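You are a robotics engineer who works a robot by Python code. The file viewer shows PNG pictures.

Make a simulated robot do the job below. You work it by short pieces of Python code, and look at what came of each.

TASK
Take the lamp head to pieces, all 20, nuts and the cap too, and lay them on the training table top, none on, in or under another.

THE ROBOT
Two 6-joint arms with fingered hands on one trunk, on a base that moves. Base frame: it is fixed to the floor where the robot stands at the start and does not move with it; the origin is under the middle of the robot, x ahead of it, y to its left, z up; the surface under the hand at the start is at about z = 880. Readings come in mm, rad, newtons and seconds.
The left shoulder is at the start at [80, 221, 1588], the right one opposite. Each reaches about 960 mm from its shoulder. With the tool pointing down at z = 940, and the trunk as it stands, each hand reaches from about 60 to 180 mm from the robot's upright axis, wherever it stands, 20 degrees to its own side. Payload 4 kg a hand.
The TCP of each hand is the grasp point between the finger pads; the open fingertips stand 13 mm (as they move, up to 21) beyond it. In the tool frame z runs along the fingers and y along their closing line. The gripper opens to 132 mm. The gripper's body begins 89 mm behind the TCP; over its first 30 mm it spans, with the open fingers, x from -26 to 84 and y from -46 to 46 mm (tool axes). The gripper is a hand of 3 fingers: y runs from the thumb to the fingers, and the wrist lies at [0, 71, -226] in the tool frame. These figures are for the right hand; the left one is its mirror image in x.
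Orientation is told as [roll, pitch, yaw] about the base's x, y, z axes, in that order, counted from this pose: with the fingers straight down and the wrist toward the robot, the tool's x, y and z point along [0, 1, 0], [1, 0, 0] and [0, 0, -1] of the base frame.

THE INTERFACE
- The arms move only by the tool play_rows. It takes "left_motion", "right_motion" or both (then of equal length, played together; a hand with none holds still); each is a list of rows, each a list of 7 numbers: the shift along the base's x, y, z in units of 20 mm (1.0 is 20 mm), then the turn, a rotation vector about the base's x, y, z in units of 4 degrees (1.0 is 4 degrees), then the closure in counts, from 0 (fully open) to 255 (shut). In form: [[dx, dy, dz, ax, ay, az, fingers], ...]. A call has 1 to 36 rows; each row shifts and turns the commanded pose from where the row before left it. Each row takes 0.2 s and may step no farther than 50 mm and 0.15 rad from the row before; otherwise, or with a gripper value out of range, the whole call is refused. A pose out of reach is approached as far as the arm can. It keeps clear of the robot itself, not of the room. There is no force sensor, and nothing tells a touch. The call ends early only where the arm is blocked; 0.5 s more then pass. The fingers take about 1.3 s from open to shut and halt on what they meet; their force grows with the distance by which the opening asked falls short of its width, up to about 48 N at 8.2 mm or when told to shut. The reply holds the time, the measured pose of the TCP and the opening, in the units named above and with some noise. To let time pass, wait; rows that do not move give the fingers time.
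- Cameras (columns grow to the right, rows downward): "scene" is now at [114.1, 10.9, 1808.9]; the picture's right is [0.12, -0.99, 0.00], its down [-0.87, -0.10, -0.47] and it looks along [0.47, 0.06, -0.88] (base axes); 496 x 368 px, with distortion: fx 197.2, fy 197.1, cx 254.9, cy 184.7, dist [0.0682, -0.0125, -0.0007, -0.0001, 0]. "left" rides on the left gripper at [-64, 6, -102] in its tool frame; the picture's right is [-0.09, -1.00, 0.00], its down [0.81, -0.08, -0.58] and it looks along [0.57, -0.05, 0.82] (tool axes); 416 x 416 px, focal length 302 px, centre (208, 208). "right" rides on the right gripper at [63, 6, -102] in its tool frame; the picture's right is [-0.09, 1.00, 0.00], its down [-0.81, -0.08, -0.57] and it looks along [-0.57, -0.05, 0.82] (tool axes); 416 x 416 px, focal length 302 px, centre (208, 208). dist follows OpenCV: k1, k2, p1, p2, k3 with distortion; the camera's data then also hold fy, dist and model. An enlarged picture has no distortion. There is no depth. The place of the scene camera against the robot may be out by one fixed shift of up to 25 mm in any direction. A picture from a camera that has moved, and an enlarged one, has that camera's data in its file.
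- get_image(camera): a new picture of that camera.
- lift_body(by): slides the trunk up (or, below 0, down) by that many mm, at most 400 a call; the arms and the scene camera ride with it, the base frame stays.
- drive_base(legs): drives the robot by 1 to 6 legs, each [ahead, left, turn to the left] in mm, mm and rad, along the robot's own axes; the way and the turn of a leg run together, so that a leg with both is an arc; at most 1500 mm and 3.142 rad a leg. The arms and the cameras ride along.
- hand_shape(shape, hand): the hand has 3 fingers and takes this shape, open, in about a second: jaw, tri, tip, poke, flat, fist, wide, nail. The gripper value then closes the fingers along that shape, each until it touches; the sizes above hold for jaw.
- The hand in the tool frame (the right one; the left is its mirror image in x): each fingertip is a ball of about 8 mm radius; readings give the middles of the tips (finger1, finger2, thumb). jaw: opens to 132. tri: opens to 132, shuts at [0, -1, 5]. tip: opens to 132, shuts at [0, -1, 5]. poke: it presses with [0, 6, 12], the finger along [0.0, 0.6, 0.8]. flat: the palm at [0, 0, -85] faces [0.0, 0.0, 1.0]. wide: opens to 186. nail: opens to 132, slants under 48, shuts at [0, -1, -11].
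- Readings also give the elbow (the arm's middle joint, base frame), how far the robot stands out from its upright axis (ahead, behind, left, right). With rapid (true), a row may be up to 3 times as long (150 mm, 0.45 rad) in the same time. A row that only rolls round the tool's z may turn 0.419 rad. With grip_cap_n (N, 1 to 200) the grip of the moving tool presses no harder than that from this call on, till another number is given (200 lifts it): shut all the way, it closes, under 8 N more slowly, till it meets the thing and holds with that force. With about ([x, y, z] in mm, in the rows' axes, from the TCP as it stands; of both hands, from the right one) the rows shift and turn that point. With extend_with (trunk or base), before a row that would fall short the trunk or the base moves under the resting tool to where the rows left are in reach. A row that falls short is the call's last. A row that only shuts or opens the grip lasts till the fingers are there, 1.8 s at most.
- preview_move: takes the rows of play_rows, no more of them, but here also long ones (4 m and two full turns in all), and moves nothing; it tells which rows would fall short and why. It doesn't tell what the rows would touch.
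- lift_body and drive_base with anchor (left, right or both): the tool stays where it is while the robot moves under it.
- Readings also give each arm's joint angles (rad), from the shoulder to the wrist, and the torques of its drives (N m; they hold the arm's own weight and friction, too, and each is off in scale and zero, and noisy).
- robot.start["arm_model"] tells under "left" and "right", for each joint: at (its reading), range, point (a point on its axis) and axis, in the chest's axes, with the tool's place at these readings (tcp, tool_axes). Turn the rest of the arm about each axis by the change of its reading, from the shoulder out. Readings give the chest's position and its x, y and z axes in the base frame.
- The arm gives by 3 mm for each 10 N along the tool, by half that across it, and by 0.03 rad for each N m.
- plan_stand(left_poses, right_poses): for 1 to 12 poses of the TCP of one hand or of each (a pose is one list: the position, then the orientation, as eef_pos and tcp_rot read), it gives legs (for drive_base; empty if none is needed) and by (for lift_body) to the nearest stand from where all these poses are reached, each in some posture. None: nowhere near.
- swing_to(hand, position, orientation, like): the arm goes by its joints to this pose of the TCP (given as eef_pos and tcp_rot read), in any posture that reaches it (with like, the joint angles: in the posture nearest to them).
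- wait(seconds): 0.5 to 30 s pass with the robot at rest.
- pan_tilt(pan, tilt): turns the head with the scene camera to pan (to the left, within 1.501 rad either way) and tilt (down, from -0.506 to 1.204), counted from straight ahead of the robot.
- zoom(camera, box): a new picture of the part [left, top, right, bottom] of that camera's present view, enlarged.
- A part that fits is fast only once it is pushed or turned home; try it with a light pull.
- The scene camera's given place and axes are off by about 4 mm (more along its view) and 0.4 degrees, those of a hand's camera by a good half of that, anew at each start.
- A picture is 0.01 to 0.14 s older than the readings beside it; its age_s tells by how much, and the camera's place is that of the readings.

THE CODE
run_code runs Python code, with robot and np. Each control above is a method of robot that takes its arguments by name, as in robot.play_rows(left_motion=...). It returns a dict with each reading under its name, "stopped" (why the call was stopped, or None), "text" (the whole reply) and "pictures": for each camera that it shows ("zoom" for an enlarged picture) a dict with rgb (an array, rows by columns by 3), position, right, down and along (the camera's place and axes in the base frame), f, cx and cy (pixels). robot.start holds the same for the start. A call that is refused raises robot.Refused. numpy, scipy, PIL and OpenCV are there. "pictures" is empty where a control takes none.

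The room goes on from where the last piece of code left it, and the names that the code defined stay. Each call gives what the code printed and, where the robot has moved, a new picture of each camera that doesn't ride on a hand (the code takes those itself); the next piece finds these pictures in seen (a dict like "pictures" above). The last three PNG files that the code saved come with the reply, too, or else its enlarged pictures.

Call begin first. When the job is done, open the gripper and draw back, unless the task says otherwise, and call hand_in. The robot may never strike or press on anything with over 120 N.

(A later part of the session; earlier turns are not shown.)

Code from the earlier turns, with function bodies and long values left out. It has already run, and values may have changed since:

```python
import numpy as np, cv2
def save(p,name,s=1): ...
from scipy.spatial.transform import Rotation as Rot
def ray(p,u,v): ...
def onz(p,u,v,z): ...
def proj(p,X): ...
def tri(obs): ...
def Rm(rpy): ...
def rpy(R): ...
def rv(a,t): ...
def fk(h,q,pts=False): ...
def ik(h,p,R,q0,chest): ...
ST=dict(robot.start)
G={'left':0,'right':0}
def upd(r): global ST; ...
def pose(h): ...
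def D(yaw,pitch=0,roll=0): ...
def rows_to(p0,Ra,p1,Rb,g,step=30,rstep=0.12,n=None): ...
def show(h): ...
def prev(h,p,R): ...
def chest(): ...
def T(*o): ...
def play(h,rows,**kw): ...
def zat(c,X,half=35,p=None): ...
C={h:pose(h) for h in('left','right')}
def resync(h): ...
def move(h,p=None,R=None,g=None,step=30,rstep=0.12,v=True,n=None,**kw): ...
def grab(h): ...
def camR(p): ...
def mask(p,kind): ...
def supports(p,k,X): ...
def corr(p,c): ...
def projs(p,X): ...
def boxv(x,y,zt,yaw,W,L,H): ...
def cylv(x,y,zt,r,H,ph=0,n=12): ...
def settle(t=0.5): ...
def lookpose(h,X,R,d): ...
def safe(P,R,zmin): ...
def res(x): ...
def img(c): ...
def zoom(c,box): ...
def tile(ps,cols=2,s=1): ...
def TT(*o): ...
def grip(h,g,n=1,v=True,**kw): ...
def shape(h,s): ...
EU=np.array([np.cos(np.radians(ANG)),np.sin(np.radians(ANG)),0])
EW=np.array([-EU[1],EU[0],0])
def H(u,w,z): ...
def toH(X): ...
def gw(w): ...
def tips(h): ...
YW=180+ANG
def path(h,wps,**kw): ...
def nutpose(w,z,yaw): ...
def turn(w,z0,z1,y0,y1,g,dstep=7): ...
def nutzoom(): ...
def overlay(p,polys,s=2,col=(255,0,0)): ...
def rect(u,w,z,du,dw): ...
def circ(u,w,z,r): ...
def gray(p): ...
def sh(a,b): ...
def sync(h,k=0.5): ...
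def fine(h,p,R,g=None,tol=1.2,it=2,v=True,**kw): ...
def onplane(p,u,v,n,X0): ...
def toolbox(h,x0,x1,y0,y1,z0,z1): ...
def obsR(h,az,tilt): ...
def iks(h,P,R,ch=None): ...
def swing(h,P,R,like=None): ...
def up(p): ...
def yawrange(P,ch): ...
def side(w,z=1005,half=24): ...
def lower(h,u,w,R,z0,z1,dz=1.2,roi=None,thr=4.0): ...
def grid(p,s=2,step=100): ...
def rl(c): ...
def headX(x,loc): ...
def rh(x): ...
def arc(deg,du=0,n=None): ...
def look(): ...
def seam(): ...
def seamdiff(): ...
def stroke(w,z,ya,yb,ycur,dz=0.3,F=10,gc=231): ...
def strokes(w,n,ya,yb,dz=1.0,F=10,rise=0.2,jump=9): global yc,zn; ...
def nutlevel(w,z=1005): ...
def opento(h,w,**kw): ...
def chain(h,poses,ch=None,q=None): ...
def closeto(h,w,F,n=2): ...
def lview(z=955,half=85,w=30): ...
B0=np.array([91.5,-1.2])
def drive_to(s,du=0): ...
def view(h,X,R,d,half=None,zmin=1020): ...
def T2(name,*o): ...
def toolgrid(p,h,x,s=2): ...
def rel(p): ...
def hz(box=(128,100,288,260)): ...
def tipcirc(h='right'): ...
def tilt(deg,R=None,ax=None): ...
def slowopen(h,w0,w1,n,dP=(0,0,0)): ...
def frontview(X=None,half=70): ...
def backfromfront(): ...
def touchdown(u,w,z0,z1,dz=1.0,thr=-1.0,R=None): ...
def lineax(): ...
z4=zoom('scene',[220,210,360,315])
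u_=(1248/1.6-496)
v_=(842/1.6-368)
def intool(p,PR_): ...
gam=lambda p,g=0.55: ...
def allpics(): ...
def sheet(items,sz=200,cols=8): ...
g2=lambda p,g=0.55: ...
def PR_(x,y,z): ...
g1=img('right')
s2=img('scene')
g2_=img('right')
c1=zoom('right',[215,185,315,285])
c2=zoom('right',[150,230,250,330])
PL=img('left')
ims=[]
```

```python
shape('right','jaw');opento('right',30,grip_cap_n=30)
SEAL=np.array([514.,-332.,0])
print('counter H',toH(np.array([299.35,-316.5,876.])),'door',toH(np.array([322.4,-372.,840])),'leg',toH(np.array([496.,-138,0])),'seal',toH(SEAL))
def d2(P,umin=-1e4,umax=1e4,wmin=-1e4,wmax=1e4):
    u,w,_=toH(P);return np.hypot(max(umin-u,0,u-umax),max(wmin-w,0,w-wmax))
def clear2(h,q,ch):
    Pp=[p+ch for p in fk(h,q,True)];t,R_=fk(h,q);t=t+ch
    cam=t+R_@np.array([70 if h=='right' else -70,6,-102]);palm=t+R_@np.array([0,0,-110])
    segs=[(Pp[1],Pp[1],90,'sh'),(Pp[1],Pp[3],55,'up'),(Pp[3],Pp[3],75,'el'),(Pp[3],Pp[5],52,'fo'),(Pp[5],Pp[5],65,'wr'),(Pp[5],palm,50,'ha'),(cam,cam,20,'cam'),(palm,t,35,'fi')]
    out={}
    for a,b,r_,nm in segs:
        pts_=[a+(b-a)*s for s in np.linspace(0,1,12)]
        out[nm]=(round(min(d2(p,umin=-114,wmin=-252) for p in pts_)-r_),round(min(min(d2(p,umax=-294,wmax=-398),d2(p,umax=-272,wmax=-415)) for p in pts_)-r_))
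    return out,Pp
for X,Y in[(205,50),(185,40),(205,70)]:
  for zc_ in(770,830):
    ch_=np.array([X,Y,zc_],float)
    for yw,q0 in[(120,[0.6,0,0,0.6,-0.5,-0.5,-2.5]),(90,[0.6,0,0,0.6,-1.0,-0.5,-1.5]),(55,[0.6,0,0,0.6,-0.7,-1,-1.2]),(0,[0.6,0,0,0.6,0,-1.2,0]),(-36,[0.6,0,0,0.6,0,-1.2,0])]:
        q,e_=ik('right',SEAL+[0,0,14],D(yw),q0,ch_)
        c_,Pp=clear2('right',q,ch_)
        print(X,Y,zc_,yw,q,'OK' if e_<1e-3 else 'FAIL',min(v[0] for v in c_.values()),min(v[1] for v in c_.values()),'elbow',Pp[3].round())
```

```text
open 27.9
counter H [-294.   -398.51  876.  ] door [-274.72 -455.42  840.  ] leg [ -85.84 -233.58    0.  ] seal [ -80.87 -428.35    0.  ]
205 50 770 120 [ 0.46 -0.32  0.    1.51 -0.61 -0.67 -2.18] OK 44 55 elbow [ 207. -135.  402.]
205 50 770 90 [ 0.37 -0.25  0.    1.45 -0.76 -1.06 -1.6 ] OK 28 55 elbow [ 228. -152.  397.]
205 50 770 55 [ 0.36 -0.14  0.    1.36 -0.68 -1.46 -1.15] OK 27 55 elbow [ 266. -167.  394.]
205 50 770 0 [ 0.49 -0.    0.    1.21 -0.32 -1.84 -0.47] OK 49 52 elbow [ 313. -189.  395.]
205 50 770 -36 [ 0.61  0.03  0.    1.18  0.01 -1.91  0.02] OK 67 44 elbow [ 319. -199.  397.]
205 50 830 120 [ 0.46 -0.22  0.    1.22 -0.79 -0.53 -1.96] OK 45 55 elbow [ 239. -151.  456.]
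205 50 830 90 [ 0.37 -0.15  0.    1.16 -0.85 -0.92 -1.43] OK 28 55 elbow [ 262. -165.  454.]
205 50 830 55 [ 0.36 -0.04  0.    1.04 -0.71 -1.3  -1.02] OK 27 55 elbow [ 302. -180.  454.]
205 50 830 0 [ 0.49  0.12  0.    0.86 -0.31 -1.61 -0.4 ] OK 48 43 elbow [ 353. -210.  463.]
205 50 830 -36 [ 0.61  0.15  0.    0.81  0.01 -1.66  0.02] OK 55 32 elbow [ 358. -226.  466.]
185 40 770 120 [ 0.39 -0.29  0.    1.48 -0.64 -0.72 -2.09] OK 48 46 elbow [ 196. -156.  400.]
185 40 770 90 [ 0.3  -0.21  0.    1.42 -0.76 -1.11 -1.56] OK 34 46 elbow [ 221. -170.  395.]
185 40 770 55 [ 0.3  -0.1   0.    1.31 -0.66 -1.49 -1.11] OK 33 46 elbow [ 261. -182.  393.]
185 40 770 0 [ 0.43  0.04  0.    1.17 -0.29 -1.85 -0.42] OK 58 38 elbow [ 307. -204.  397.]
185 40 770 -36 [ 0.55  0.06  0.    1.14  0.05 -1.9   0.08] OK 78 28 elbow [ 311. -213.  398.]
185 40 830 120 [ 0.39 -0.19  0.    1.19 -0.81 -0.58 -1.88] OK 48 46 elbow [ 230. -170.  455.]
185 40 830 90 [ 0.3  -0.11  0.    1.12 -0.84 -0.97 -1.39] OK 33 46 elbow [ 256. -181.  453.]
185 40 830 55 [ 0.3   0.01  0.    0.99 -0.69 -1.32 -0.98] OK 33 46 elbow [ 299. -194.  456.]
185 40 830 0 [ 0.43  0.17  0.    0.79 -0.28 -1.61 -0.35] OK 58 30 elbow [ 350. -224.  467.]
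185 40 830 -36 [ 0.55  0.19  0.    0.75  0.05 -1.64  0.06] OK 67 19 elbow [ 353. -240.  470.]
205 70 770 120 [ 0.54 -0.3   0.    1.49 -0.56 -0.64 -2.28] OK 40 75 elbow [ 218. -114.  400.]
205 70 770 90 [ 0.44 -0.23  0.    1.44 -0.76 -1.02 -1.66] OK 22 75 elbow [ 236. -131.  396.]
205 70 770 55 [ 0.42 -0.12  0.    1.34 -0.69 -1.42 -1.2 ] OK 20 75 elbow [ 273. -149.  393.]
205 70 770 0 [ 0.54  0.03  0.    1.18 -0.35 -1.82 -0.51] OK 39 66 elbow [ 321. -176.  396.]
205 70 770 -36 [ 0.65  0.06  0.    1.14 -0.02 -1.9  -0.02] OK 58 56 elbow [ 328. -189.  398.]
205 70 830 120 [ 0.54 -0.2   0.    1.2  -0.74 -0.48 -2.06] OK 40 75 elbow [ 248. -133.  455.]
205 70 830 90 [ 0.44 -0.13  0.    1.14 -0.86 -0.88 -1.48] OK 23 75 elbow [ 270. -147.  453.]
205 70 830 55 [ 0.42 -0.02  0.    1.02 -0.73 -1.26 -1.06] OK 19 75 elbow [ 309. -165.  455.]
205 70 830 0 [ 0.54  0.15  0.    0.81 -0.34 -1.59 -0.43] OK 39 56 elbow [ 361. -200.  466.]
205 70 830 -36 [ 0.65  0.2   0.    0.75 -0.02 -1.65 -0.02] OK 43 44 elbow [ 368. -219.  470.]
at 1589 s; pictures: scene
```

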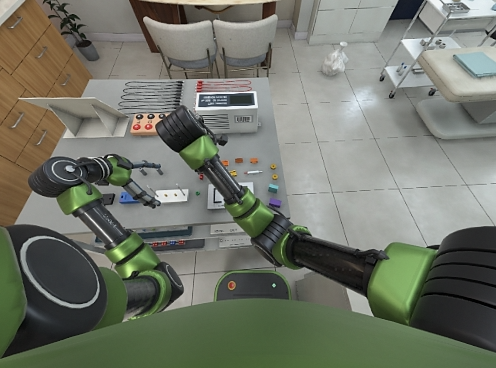

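```python
chH=np.array([190.,55,1467]);chL=np.array([190.,55,840])
qL=np.array(ST['left_joint angles'])
for q1_,q2_ in[(1.7,0.005),(1.7,-0.15),(1.6,-0.2),(1.8,0)]:
    q=qL.copy();q[0]=q1_;q[1]=q2_
    c_,Pp=clear2('left',q,chL);t,R_=fk('left',q);t=t+chL
    fing=[toH(t+R_@np.array(x)) [0].round() for x in([0,84,13],[0,-84,13])]
    camd=R_@np.array([0.57,-0.05,0.82]);camp=t+R_@np.array([-64,6,-102])
    print(q1_,q2_,{k:v[0] for k,v in c_.items()},'tcp',toH(t).round(),fing,'wrist',Pp[5].round(),'elbow',Pp[3].round(),'cam',toH(camp).round(),np.array([camd@EU,camd@EW,camd[2]]).round(2))
print('right way down at high trunk')
q=np.array(ST['right_joint angles'])
for P_,yw in[((640,-300,1100),135),((620,-380,1050),125),((580,-370,950),120),((550,-355,850),120),((520,-335,750),120),((514,-332,650),120),((514,-332,700),120)]:
    q,e_=ik('right',np.array(P_,float),D(yw),q,chH);c_,Pp=clear2('right',q,chH)
    print(P_,q,'OK' if e_<1e-3 else 'FAIL',c_,'elbow',Pp[3].round())
```

```text
1.7 0.005 {'sh': 86, 'up': 121, 'el': 102, 'fo': 125, 'wr': 131, 'ha': 59, 'cam': 141, 'fi': 22} tcp [-171.  534.  458.] [np.float64(-203.0), np.float64(-127.0)] wrist [222. 603. 649.] elbow [260. 314. 466.] cam [-270.  577.  511.] [ 0.84 -0.37 -0.39]
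1.7 -0.15 {'sh': 86, 'up': 118, 'el': 98, 'fo': 121, 'wr': 129, 'ha': 56, 'cam': 137, 'fi': 18} tcp [-167.  471.  412.] [np.float64(-199.0), np.float64(-122.0)] wrist [226. 570. 600.] elbow [268. 256. 464.] cam [-267.  522.  456.] [ 0.84 -0.42 -0.32]
1.6 -0.2 {'sh': 86, 'up': 121, 'el': 101, 'fo': 112, 'wr': 99, 'ha': 25, 'cam': 105, 'fi': -9} tcp [-140.  436.  399.] [np.float64(-180.0), np.float64(-89.0)] wrist [256. 560. 586.] elbow [266. 237. 466.] cam [-235.  499.  440.] [ 0.8  -0.52 -0.3 ]
1.8 0 {'sh': 86, 'up': 121, 'el': 105, 'fo': 128, 'wr': 164, 'ha': 96, 'cam': 179, 'fi': 56} tcp [-205.  542.  457.] [np.float64(-229.0), np.float64(-168.0)] wrist [189. 596. 648.] elbow [257. 312. 466.] cam [-308.  576.  509.] [ 0.87 -0.28 -0.39]
right way down at high trunk
(640, -300, 1100) [ 0.25  0.1   0.    2.29 -0.34 -1.77 -2.78] OK {'sh': (115, 61), 'up': (78, 81), 'el': (58, 61), 'fo': (7, 84), 'wr': (35, 215), 'ha': (50, 230), 'cam': (174, 242), 'fi': (118, 284)} elbow [ 339. -186. 1098.]
(620, -380, 1050) [ 0.46  0.05  0.    2.18 -0.32 -1.6  -2.75] OK {'sh': (115, 61), 'up': (101, 70), 'el': (81, 50), 'fo': (47, 67), 'wr': (106, 192), 'ha': (121, 207), 'cam': (242, 211), 'fi': (196, 259)} elbow [ 317. -192. 1095.]
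(580, -370, 950) [ 0.47 -0.15  0.    2.08 -0.37 -1.33 -2.59] OK {'sh': (115, 61), 'up': (150, 96), 'el': (146, 86), 'fo': (49, 65), 'wr': (90, 158), 'ha': (105, 173), 'cam': (224, 169), 'fi': (184, 219)} elbow [ 247. -158. 1091.]
(550, -355, 850) [ 0.47 -0.27  0.    1.89 -0.42 -1.05 -2.46] OK {'sh': (115, 61), 'up': (150, 96), 'el': (184, 109), 'fo': (48, 66), 'wr': (73, 131), 'ha': (88, 146), 'cam': (207, 140), 'fi': (167, 191)} elbow [ 208. -138. 1096.]
(520, -335, 750) [ 0.45 -0.31  0.    1.62 -0.54 -0.78 -2.27] OK {'sh': (115, 61), 'up': (150, 96), 'el': (196, 115), 'fo': (45, 67), 'wr': (51, 107), 'ha': (66, 122), 'cam': (187, 111), 'fi': (145, 162)} elbow [ 195. -133. 1098.]
(514, -332, 650) [ 0.46 -0.18  0.    1.18 -0.79 -0.53 -1.95] OK {'sh': (115, 61), 'up': (150, 96), 'el': (156, 91), 'fo': (45, 67), 'wr': (48, 103), 'ha': (63, 118), 'cam': (184, 106), 'fi': (141, 156)} elbow [ 238. -153. 1092.]
(514, -332, 700) [ 0.45 -0.27  0.    1.43 -0.63 -0.66 -2.14] OK {'sh': (115, 61), 'up': (150, 96), 'el': (183, 107), 'fo': (45, 67), 'wr': (48, 103), 'ha': (63, 118), 'cam': (184, 106), 'fi': (141, 156)} elbow [ 209. -140. 1095.]
at 1589 s; pictures: none, as the robot has not moved
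```

```python
move('right',np.array([600.,-250,1120]),D(150),step=40,v=False)
move('right',np.array([570.,-420,1090]),D(130),step=40)
opento('left',30)
resync('left')
qL0=np.array(ST['left_joint angles']);ch_=chest()
P0_,R0_=pose('left');ax_=ch_+np.array([73.6,219.2,0])
wps=[]
for a_ in np.linspace(0,1.78-qL0[0],12)[1:]:
    Q=Rot.from_rotvec([0,0,a_]).as_matrix();wps.append((ax_+Q@(P0_-ax_),Q@R0_,G['left'],1))
path('left',wps)
print(pose('left')[0],ST['left_joint angles'],ST['stands out'])
save(up(img('left')),'a.png',2)
```

```text
right at [ 571.1 -418.8 1088.6] err [ 1.1  1.2 -1.4] [-0.01 -0.08  0.06] w 28.7 q [ 0.38  0.19  0.    2.14 -0.31 -1.69 -2.79]
open 29.6
[ 233.2  581.7 1081.6] [1.787, 0.021, 0.0, 2.211, -2.384, 1.696, -0.024] [534.0, 290.0, 654.0, 477.0]
at 1600 s; pictures: scene, a.png
```

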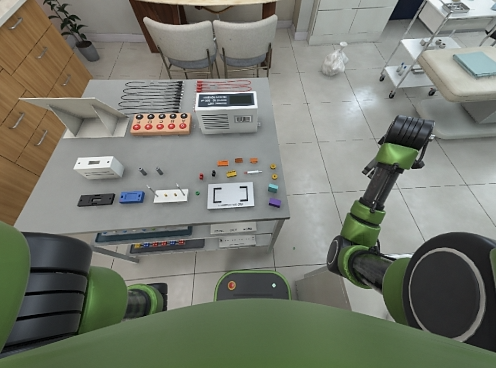

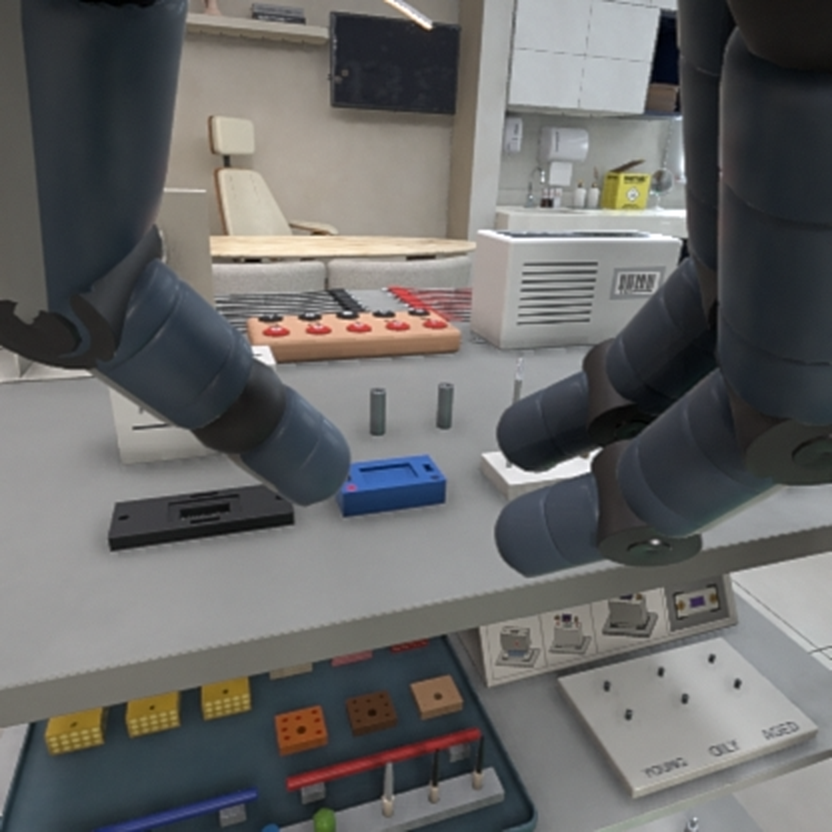

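```python
PLpark=C['left']
RL1=Rot.from_rotvec([0,0,np.radians(-18)]).as_matrix()@PLpark[1]
q=np.array(ST['left_joint angles'])
for s_ in np.linspace(0,1,6):
    P_=PLpark[0]+(H(-260,430,740)-PLpark[0])*s_;R_=Rot.from_rotvec([0,0,np.radians(-18*s_)]).as_matrix()@PLpark[1]
    q,e_=ik('left',P_,R_,q,chest());c_,Pp=clear2('left',q,chest())
    print(toH(P_).round(),q,'OK' if e_<1e-3 else 'FAIL',min(v[0] for v in c_.values()),'elbow',Pp[3].round(),'wrist',Pp[5].round())
r_=robot.preview_move(left_motion=rows_to(PLpark[0],PLpark[1],H(-260,430,740),RL1,0,step=30))
print(r_['text'][:600])
```

```text
[-299.  499. 1082.] [ 1.77  0.02  0.    2.21 -2.4   1.69 -0.02] OK 150 elbow [ 156.  262. 1094.] wrist [  98.  550. 1273.]
[-292.  485. 1014.] [ 1.75 -0.08  0.    2.1  -2.38  1.56 -0.19] OK 143 elbow [ 163.  226. 1091.] wrist [ 105.  545. 1205.]
[-284.  471.  945.] [ 1.73 -0.14  0.    1.95 -2.36  1.44 -0.36] OK 135 elbow [ 167.  204. 1091.] wrist [ 113.  541. 1136.]
[-276.  458.  877.] [ 1.71 -0.16  0.    1.77 -2.32  1.33 -0.54] OK 127 elbow [ 168.  196. 1092.] wrist [ 121.  536. 1068.]
[-268.  444.  808.] [ 1.68 -0.15  0.    1.56 -2.27  1.23 -0.72] OK 119 elbow [ 166.  202. 1091.] wrist [ 130.  532. 1000.]
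[-260.  430.  740.] [ 1.65 -0.09  0.    1.29 -2.2   1.12 -0.92] OK 111 elbow [ 164.  223. 1091.] wrist [140. 527. 931.]
every row is in reach
left fingertips at the last pose, as now bent (base frame): [[258.0, 499.0, 729.0], [275.0, 487.0, 742.0], [294.0, 531.0, 737.0]]
at 1600 s; pictures: scene
```

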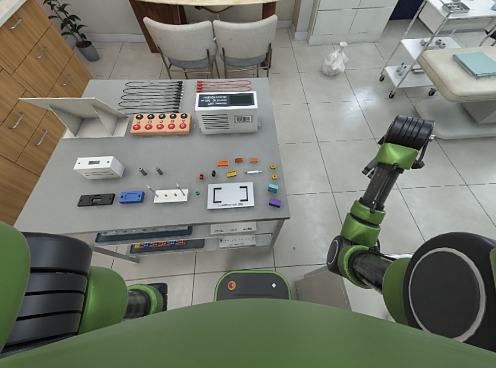

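```python
move('left',H(-260,430,740),RL1,g=gw(110),step=30);settle()
PL=img('left');save(up(PL),'a.png',2)
cz=up(zat('left',H(165,30,630),85,PL));save(gam(cz,0.75),'b.png',3)
```

```text
left at [275.6 514.8 739.6] err [-2.19  2.38 -0.4 ] [-0.1   0.15  0.18] w 110.1 q [ 1.68 -0.08  0.    1.28 -2.2   1.14 -0.93]
at 1603 s; pictures: scene, a.png, b.png
```

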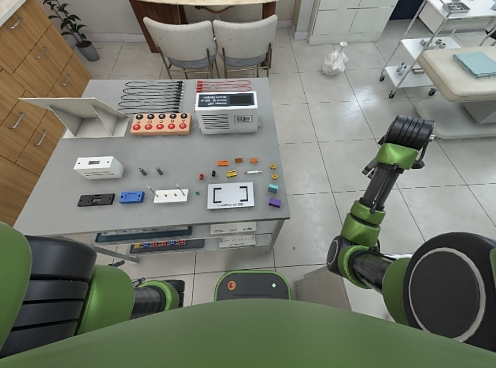

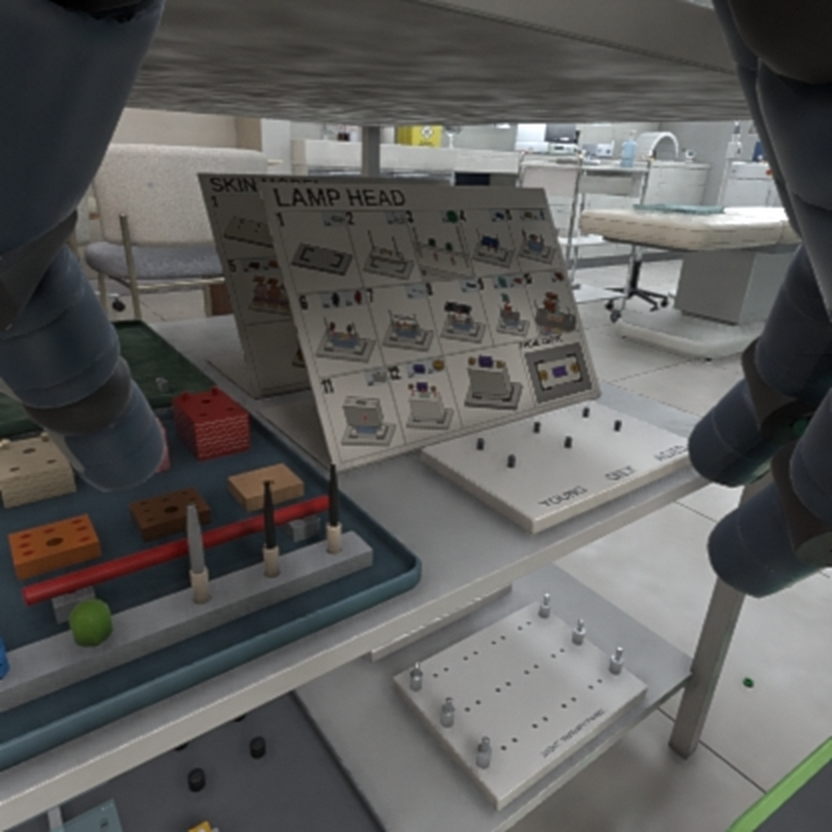

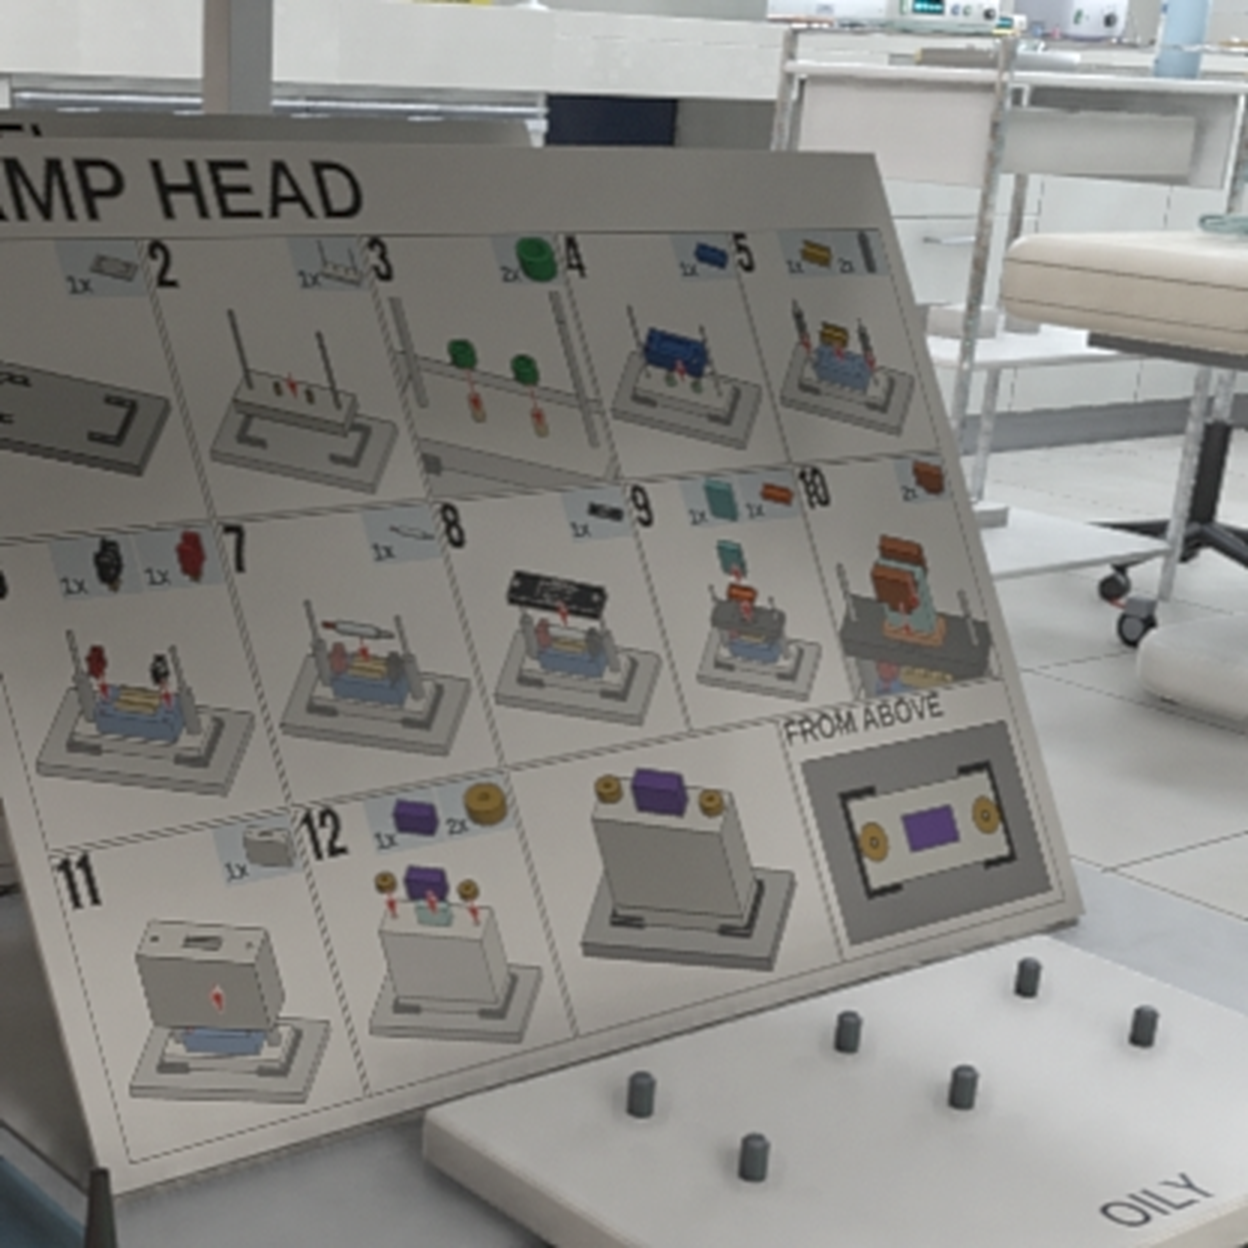

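```python
save(gam(up(zat('left',H(185,130,700),45,PL)),0.7),'b.png',2)
move('left',PLpark[0]-12*EU,PLpark[1],g=gw(25),step=30)
x,y,th=ST['robot x, y, heading'];print(x,y,th)
def drive_xy(X,Y):
    tgt=np.array([X,Y],float)-B0
    return drive_to(float(tgt@EW[:2]),float(tgt@EU[:2]))
drive_xy(188,55)
print(ST['stands out'],chest(),ST['chest axes'])
for h in('left','right'):
    print(h,clear2(h,np.array(ST[h+'_joint angles']),chest())[0])
```

```text
left at [ 219.2  579.1 1082.9] err [-2.68  1.26  1.  ] [-0.2   0.31  0.06] w 24.8 q [ 1.83  0.03  0.    2.21 -2.37  1.73 -0.04]
89.0 -0.2 -0.004
drive None [187.4, 55.1, 0.005] right at [  72.47 -468.81 1089.6 ]
[533.0, 290.0, 652.0, 476.0] [ 188.1   55.7 1466.9] [[1.0, 0.0004, -0.001], [-0.0004, 1.0, -0.0003], [0.001, 0.0003, 1.0]]
left {'sh': (88, 502), 'up': (123, 537), 'el': (110, 565), 'fo': (133, 588), 'wr': (176, 862), 'ha': (107, 877), 'cam': (190, 965), 'fi': (68, 915)}
right {'sh': (117, 61), 'up': (60, 71), 'el': (40, 52), 'fo': (32, 75), 'wr': (95, 232), 'ha': (110, 247), 'cam': (234, 259), 'fi': (182, 304)}
at 1609 s; pictures: scene, b.png
```

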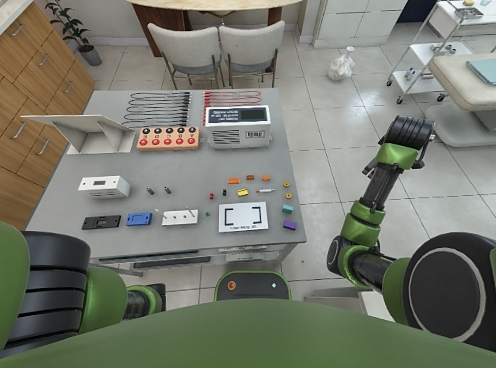

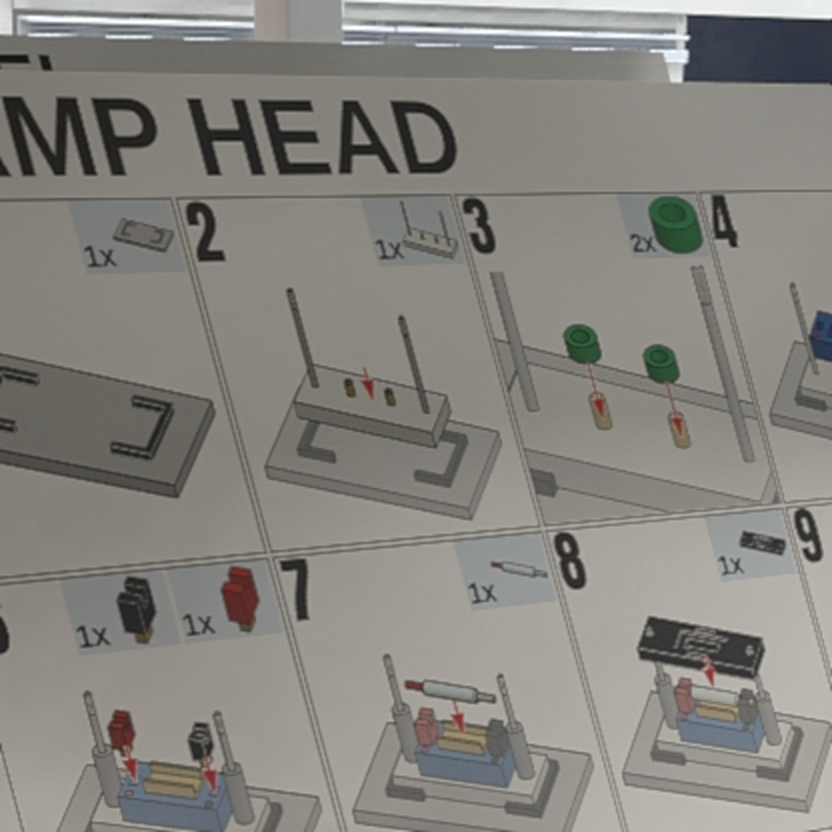

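```python
for P_,yw in[((620,-385,1050),125),((580,-375,950),120),((550,-358,850),120)]:
    move('right',np.array(P_,float),D(yw),step=25,v=False)
    print(pose('right')[0],ST['right_elbow'],clear2('right',np.array(ST['right_joint angles']),chest())[0])
upd(robot.pan_tilt(pan=-0.3,tilt=1.15));settle()
save(img('scene'),'a.png',3)
save(img('right'),'b.png',2)
```

```text
[ 619.9 -385.9 1051.7] [320.9, -194.3, 1095.0] {'sh': (118, 62), 'up': (103, 69), 'el': (83, 49), 'fo': (51, 65), 'wr': (112, 186), 'ha': (127, 201), 'cam': (248, 205), 'fi': (203, 253)}
[ 581.6 -375.   950.9] [251.2, -157.6, 1088.8] {'sh': (118, 62), 'up': (153, 97), 'el': (145, 86), 'fo': (53, 63), 'wr': (96, 155), 'ha': (111, 170), 'cam': (230, 166), 'fi': (190, 216)}
[ 549.9 -357.4  849.6] [211.3, -136.8, 1096.0] {'sh': (119, 62), 'up': (154, 97), 'el': (187, 111), 'fo': (53, 63), 'wr': (77, 124), 'ha': (92, 139), 'cam': (211, 134), 'fi': (170, 184)}
at 1615 s; pictures: scene, a.png, b.png
```

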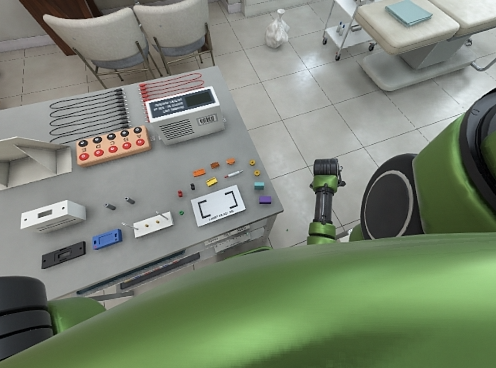

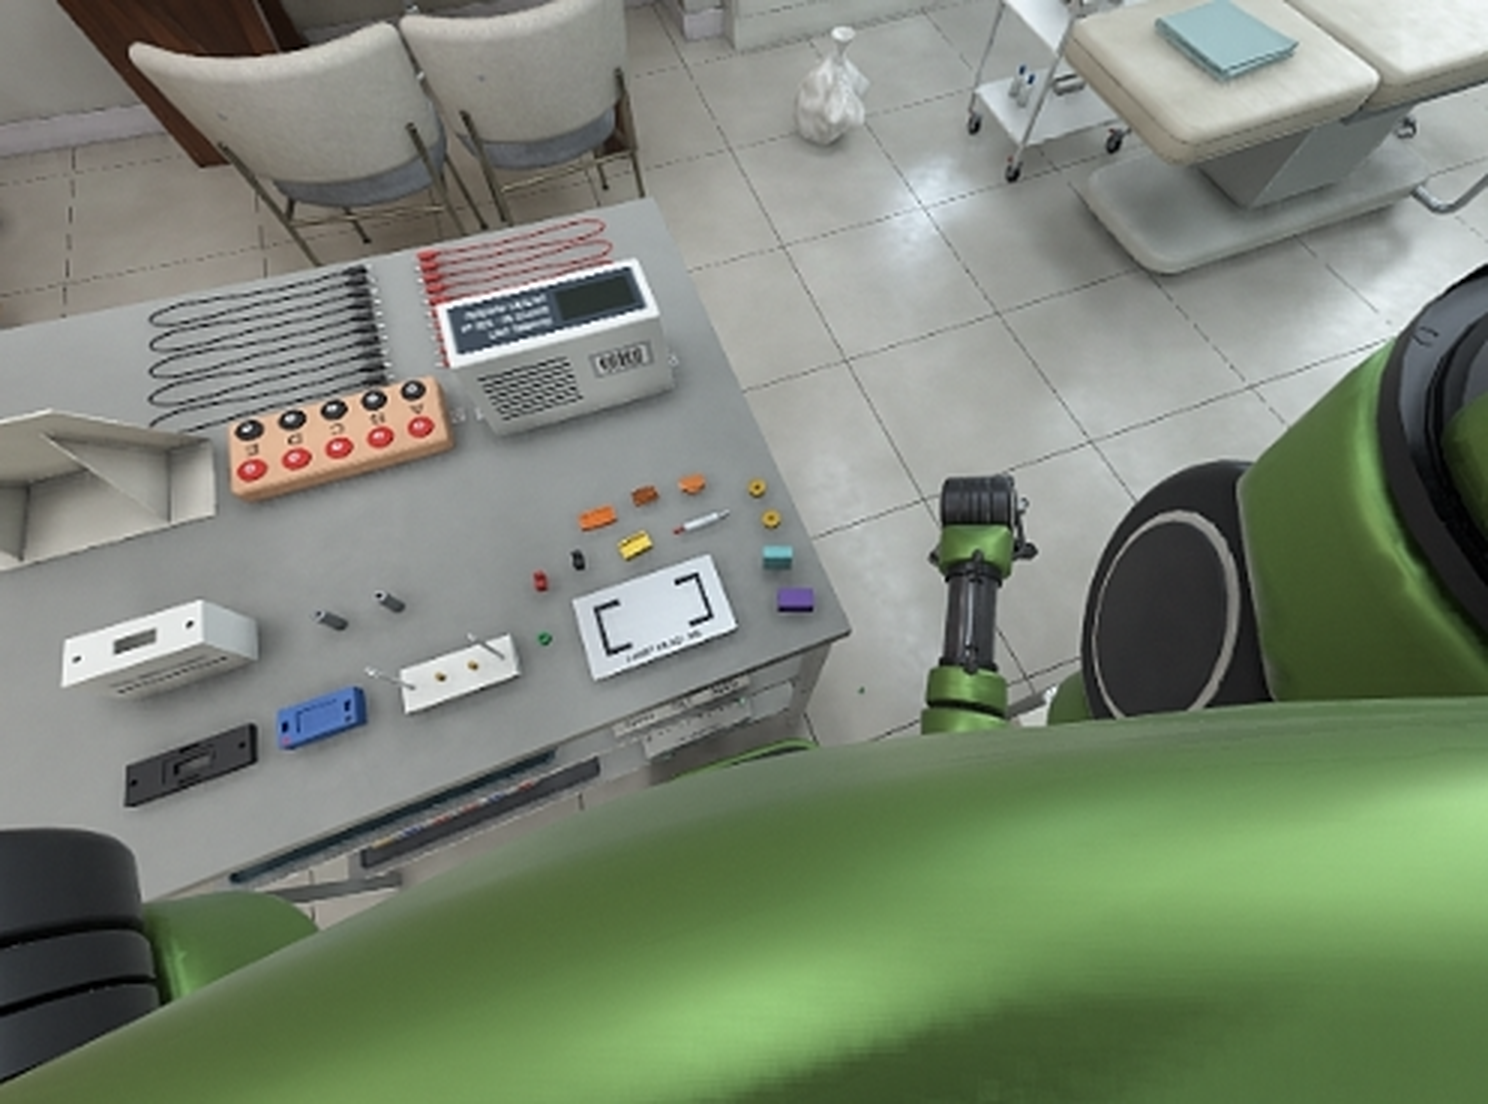

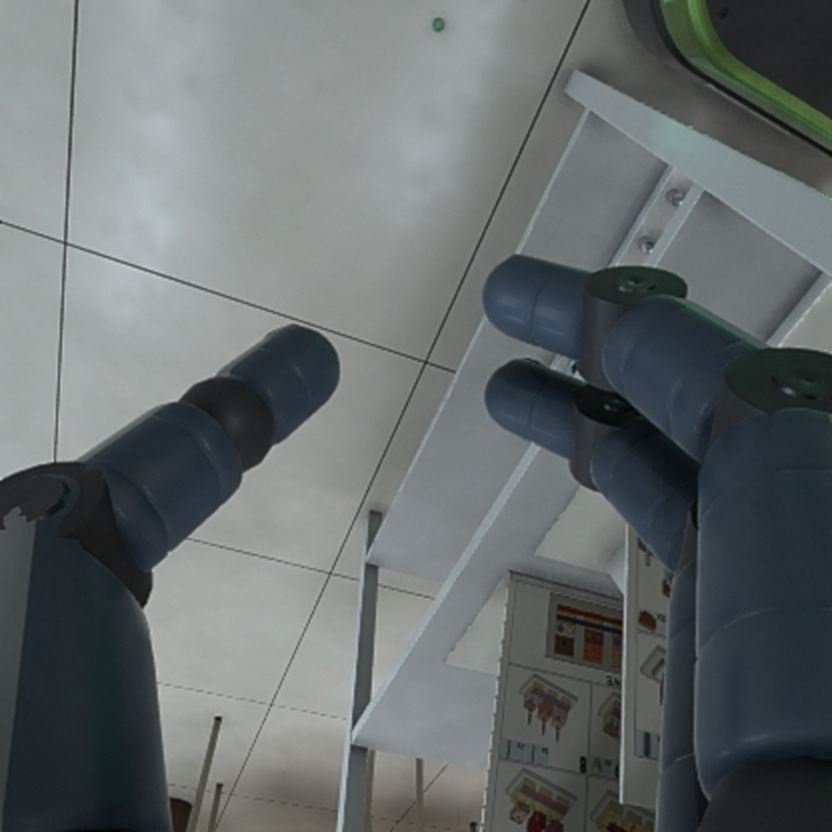

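```python
move('right',np.array([522.,-340,750]),D(120),step=25,v=False)
move('right',np.array([514.,-335,700]),D(120),step=20)
def lift(by):
    z0_=chest()[2]
    r=upd(robot.lift_body(by=by));settle()
    d=chest()[2]-z0_
    for h in('left','right'):
        C[h]=(C[h][0]+[0,0,d],C[h][1]);sync(h,0.6)
    print('lift',r['stopped'],d,chest(),'R',pose('right')[0],'L',pose('left')[0],ST['right_joint torques'])
    return r
lift(-200);
lift(-150)
print(clear2('right',np.array(ST['right_joint angles']),chest())[0],ST['stands out'])
save(img('scene'),'a.png',2)
save(tile([img('right'),up(img('left'))]),'b.png',1.8)
```

```text
right at [ 512.2 -336.2  702. ] err [-1.8 -1.2  2. ] [-0.06  0.1  -0.02] w 28.7 q [ 0.48 -0.27  0.    1.44 -0.61 -0.65 -2.18]
lift None -198.89999999999986 [ 187.6   56.2 1268.4] R [ 512.4 -336.5  502.4] L [315.5 635.8 883.5] [0.36, 3.02, 2.4, 5.61, 0.09, 0.26, 0.97]
lift None -150.20000000000005 [ 187.    55.4 1118.2] R [ 511.8 -336.5  354. ] L [317.2 635.2 733.6] [0.87, 2.33, 2.34, 5.98, 0.04, 0.25, 0.94]
{'sh': (118, 61), 'up': (153, 96), 'el': (186, 109), 'fo': (51, 64), 'wr': (52, 95), 'ha': (67, 110), 'cam': (190, 100), 'fi': (146, 150)} [367.0, 290.0, 652.0, 453.0]
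at 1624 s; pictures: scene, a.png, b.png
```

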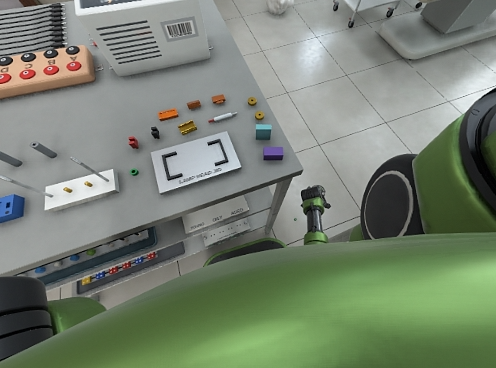

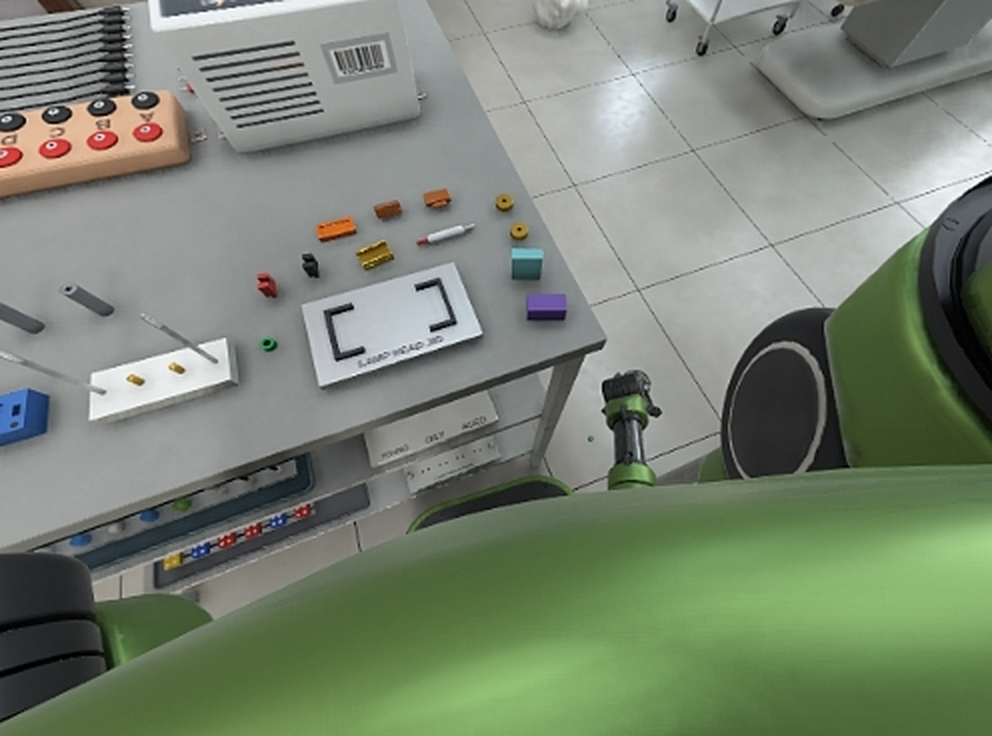

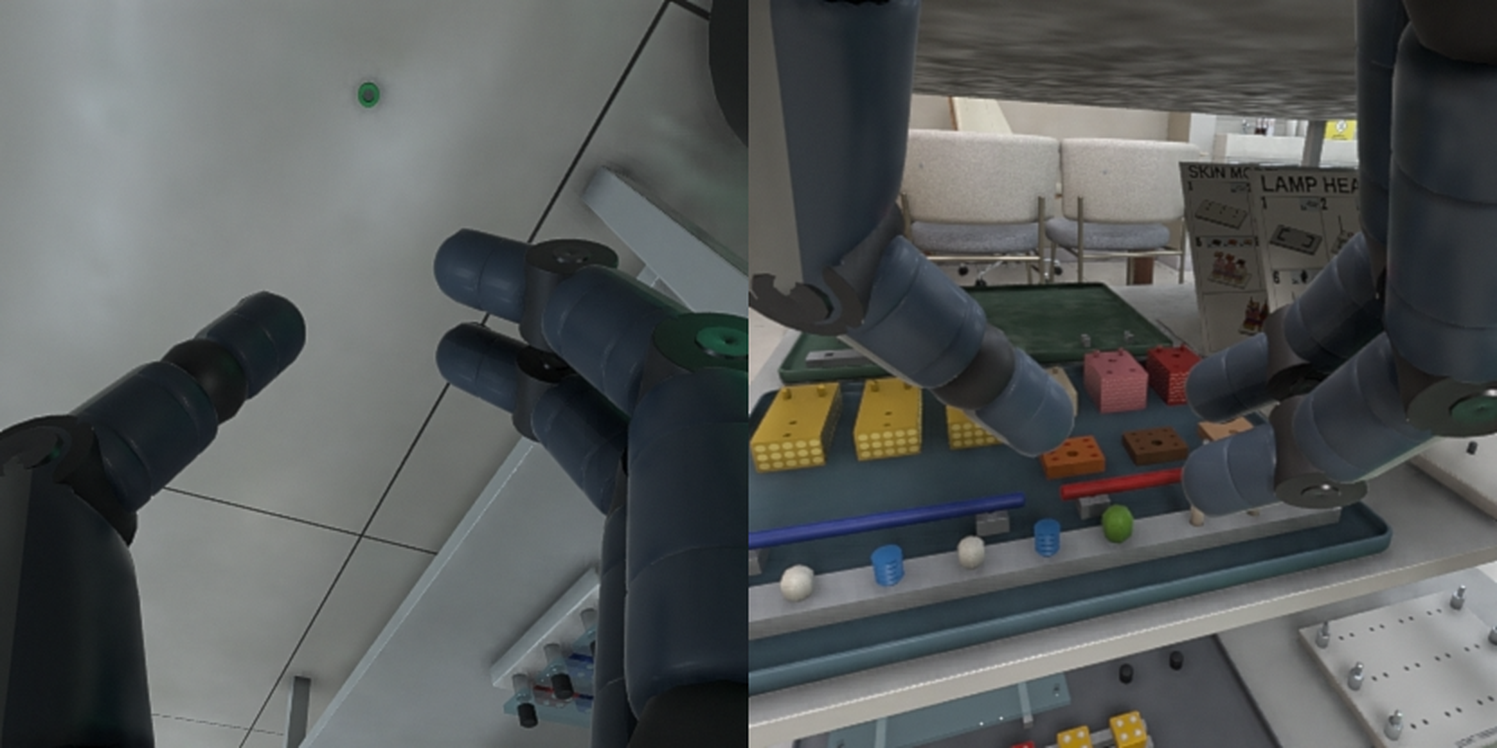

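```python
GA=rel(img('right'))
for by in(-110,-80,-80):
    r_=lift(by)
    if r_['stopped']: break
GB=rel(img('right'))
def greenc(p):
    a=p['rgb'].astype(int);m=((a[...,1]-a[...,0]>25)&(a[...,1]-a[...,2]>12)&(a[...,0]<0.62*a[...,1])).astype(np.uint8)
    n_,lab,st,ce=cv2.connectedComponentsWithStats(m)
    i=1+np.argmax(st[1:,4]);x,y,w_,h_,_=st[i];return x+w_/2,y+h_/2,w_,h_
for p in(GA,GB):
    c_=greenc(p);print(c_,onz(p,c_[0],c_[1],4))
save(img('scene'),'a.png',2)
save(GB,'b.png',2)
```

```text
lift None -110.5 [ 188.3   55.7 1007.7] R [ 513.3 -336.9  242.2] L [316.  634.3 623.7] [1.25, 2.57, 2.48, 5.56, -0.02, 0.28, 0.99]
lift None -79.80000000000007 [187.6  55.9 927.9] R [ 512.3 -337.6  161.2] L [315.4 636.8 542.1] [0.44, 2.35, 2.41, 5.6, 0.04, 0.29, 0.97]
lift None -81.39999999999998 [187.5  56.1 846.5] R [ 512.4 -336.3   80.9] L [316.4 635.5 463.1] [0.8, 2.58, 2.56, 5.68, 0.08, 0.25, 1.0]
(np.float64(402.0), np.float64(189.0), np.int32(28), np.int32(16)) [567.43  69.9    4.  ]
(np.float64(202.0), np.float64(124.5), np.int32(26), np.int32(27)) [ 516.7  -337.36    4.  ]
at 1631 s; pictures: scene, a.png, b.png
```

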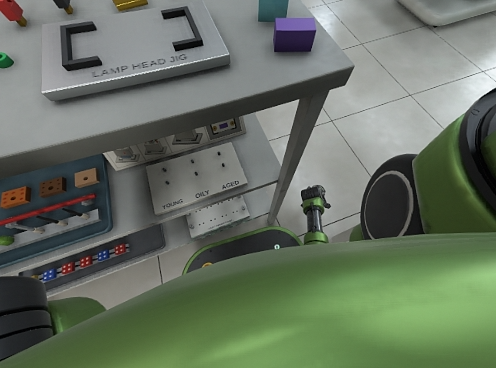

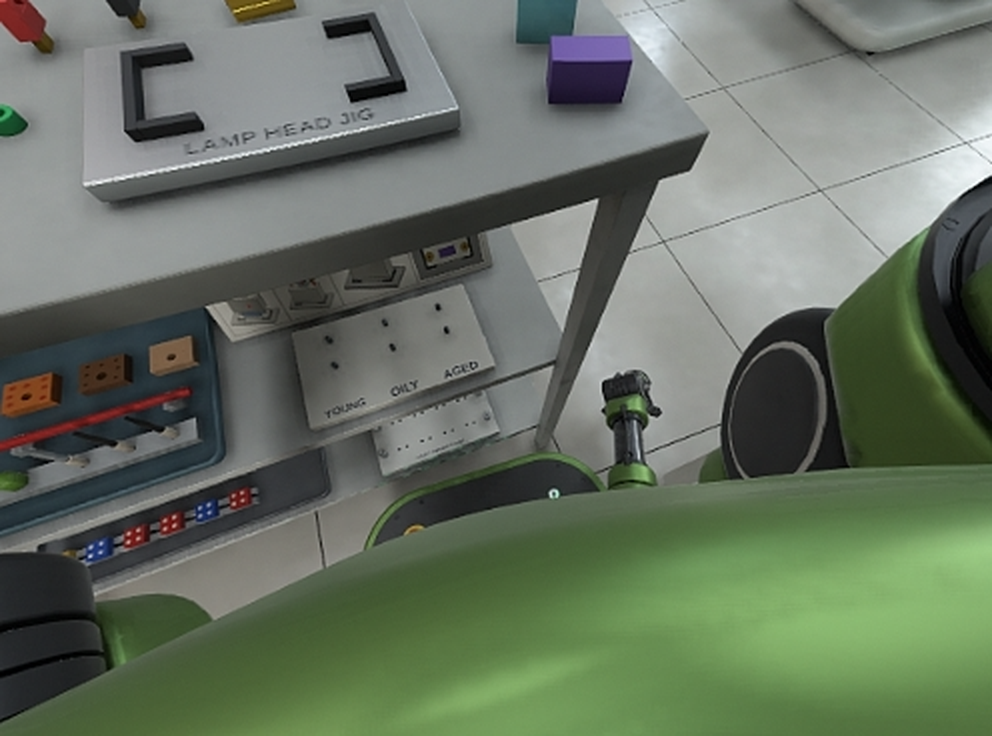

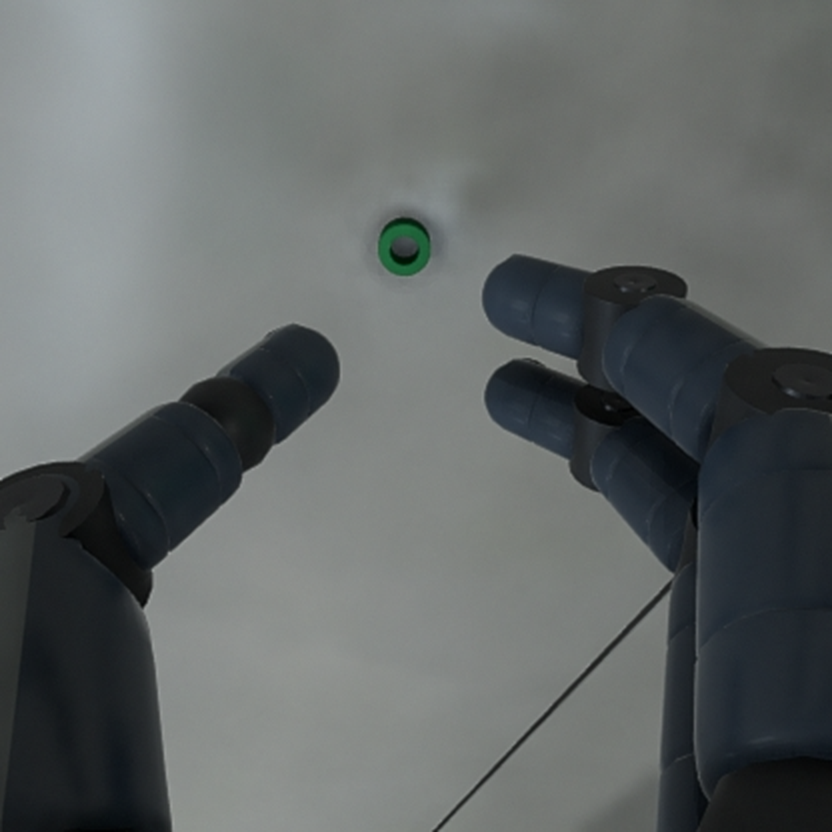

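```python
RFL=D(120)@Rot.from_rotvec([np.radians(-3),0,0]).as_matrix()
yh=D(120)[:,1];xh=D(120)[:,0]
SEAL=np.array([516.7,-337.4,0])
opento('right',23,grip_cap_n=15)
def circb(c,z,r): return np.array([[c[0]+r*np.cos(t),c[1]+r*np.sin(t),z] for t in np.linspace(0,2*np.pi,24,endpoint=False)])
fine('right',SEAL-2.7*yh+[0,0,30],RFL,step=10)
z=hz()
c_=greenc(z);X_=onz(z,c_[0],c_[1],4);print(c_,X_,'rel tool',(X_-pose('right')[0])@xh,(X_-pose('right')[0])@yh)
save(overlay(z,[circb(SEAL,8,8),circb(SEAL,0,8)]+tipcirc(),2),'a.png')
print(tips('right'))
```

```text
open 22.6
right fine H [ -78.1  -436.35   31.1 ] err [-0.75 -0.06  1.1 ] [ 0.2  -0.15  0.02] q [ 0.51 -0.15  0.    1.17 -0.64 -0.54 -2.12]
(np.float64(214.5), np.float64(140.5), np.int32(91), np.int32(97)) [ 515.76 -336.89    4.  ] rel tool -0.11995956266290221 3.295950805888188
[[ 496.64 -328.19   26.25]
 [ 516.91 -316.1    25.96]
 [ 528.4  -358.17   26.14]]
at 1636 s; pictures: scene, a.png
```

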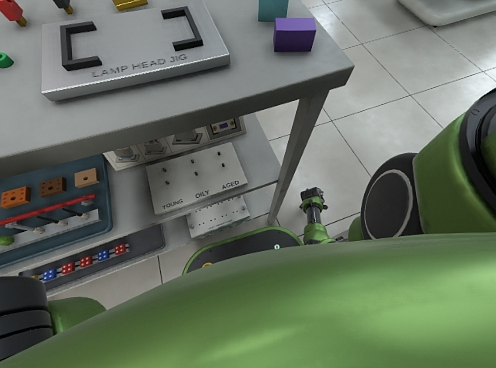

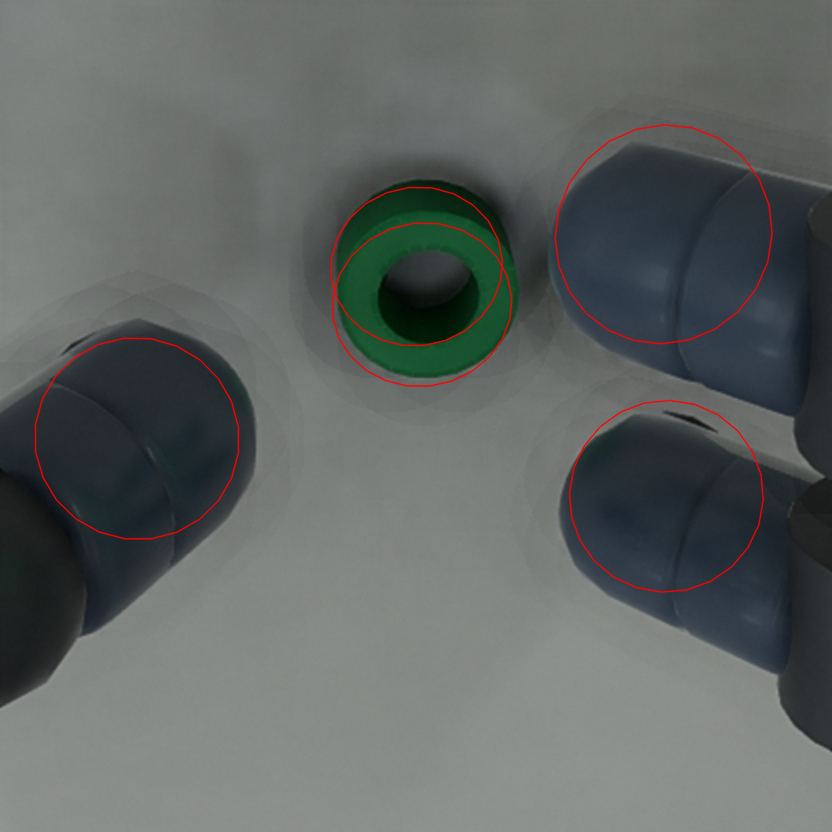

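```python
SEAL=np.array([516.1,-337.1,0]);PG=SEAL-2.7*yh
def td2(Pxy,z0,z1,dz=1.0,thr=-2.5,a2=0.31,a4=0.33):
    move('right',np.array([Pxy[0],Pxy[1],z0]),step=3,v=False);settle();t0=np.array(ST['right_joint torques'])
    for z in np.arange(z0-dz,z1-0.01,-dz):
        move('right',np.array([Pxy[0],Pxy[1],z]),step=2,v=False);settle();d=np.array(ST['right_joint torques'])-t0
        f=(d[1]*a2+d[3]*a4)/(a2**2+a4**2)
        print(z,pose('right')[0],tips('right')[:,2],'F %.1f'%f)
        if f<thr: break
    return z
fine('right',PG+[0,0,20],RFL,step=5)
zz=td2(PG,18,11.5,thr=-3)
z=hz()
c_=greenc(z);X_=onz(z,c_[0],c_[1],4);print(c_,X_,'rel tool',(X_-pose('right')[0])@xh,(X_-pose('right')[0])@yh)
save(overlay(z,tipcirc(),2),'a.png')
```

```text
right fine H [ -77.25 -435.7    20.2 ] err [0.65 0.34 0.2 ] [ 0.02 -0.19  0.03] q [ 0.5  -0.13  0.    1.11 -0.69 -0.51 -2.07]
17.0 [ 517.8 -338.8   17.5] [12.61 12.27 12.6 ] F 0.3
16.0 [ 519.  -338.1   17.8] [12.94 12.62 12.86] F -0.1
15.0 [ 518.8 -339.7   16.4] [11.5  11.21 11.48] F 0.9
14.0 [ 519.7 -339.7   15.7] [10.74 10.45 11.61] F -2.7
13.0 [ 519.8 -340.    16. ] [10.99 10.72 11.95] F -3.8
(np.float64(226.0), np.float64(177.0), np.int32(100), np.int32(106)) [ 517.45 -336.56    4.  ] rel tool 0.3128510767800402 4.148387266680709
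at 1644 s; pictures: scene, a.png
```

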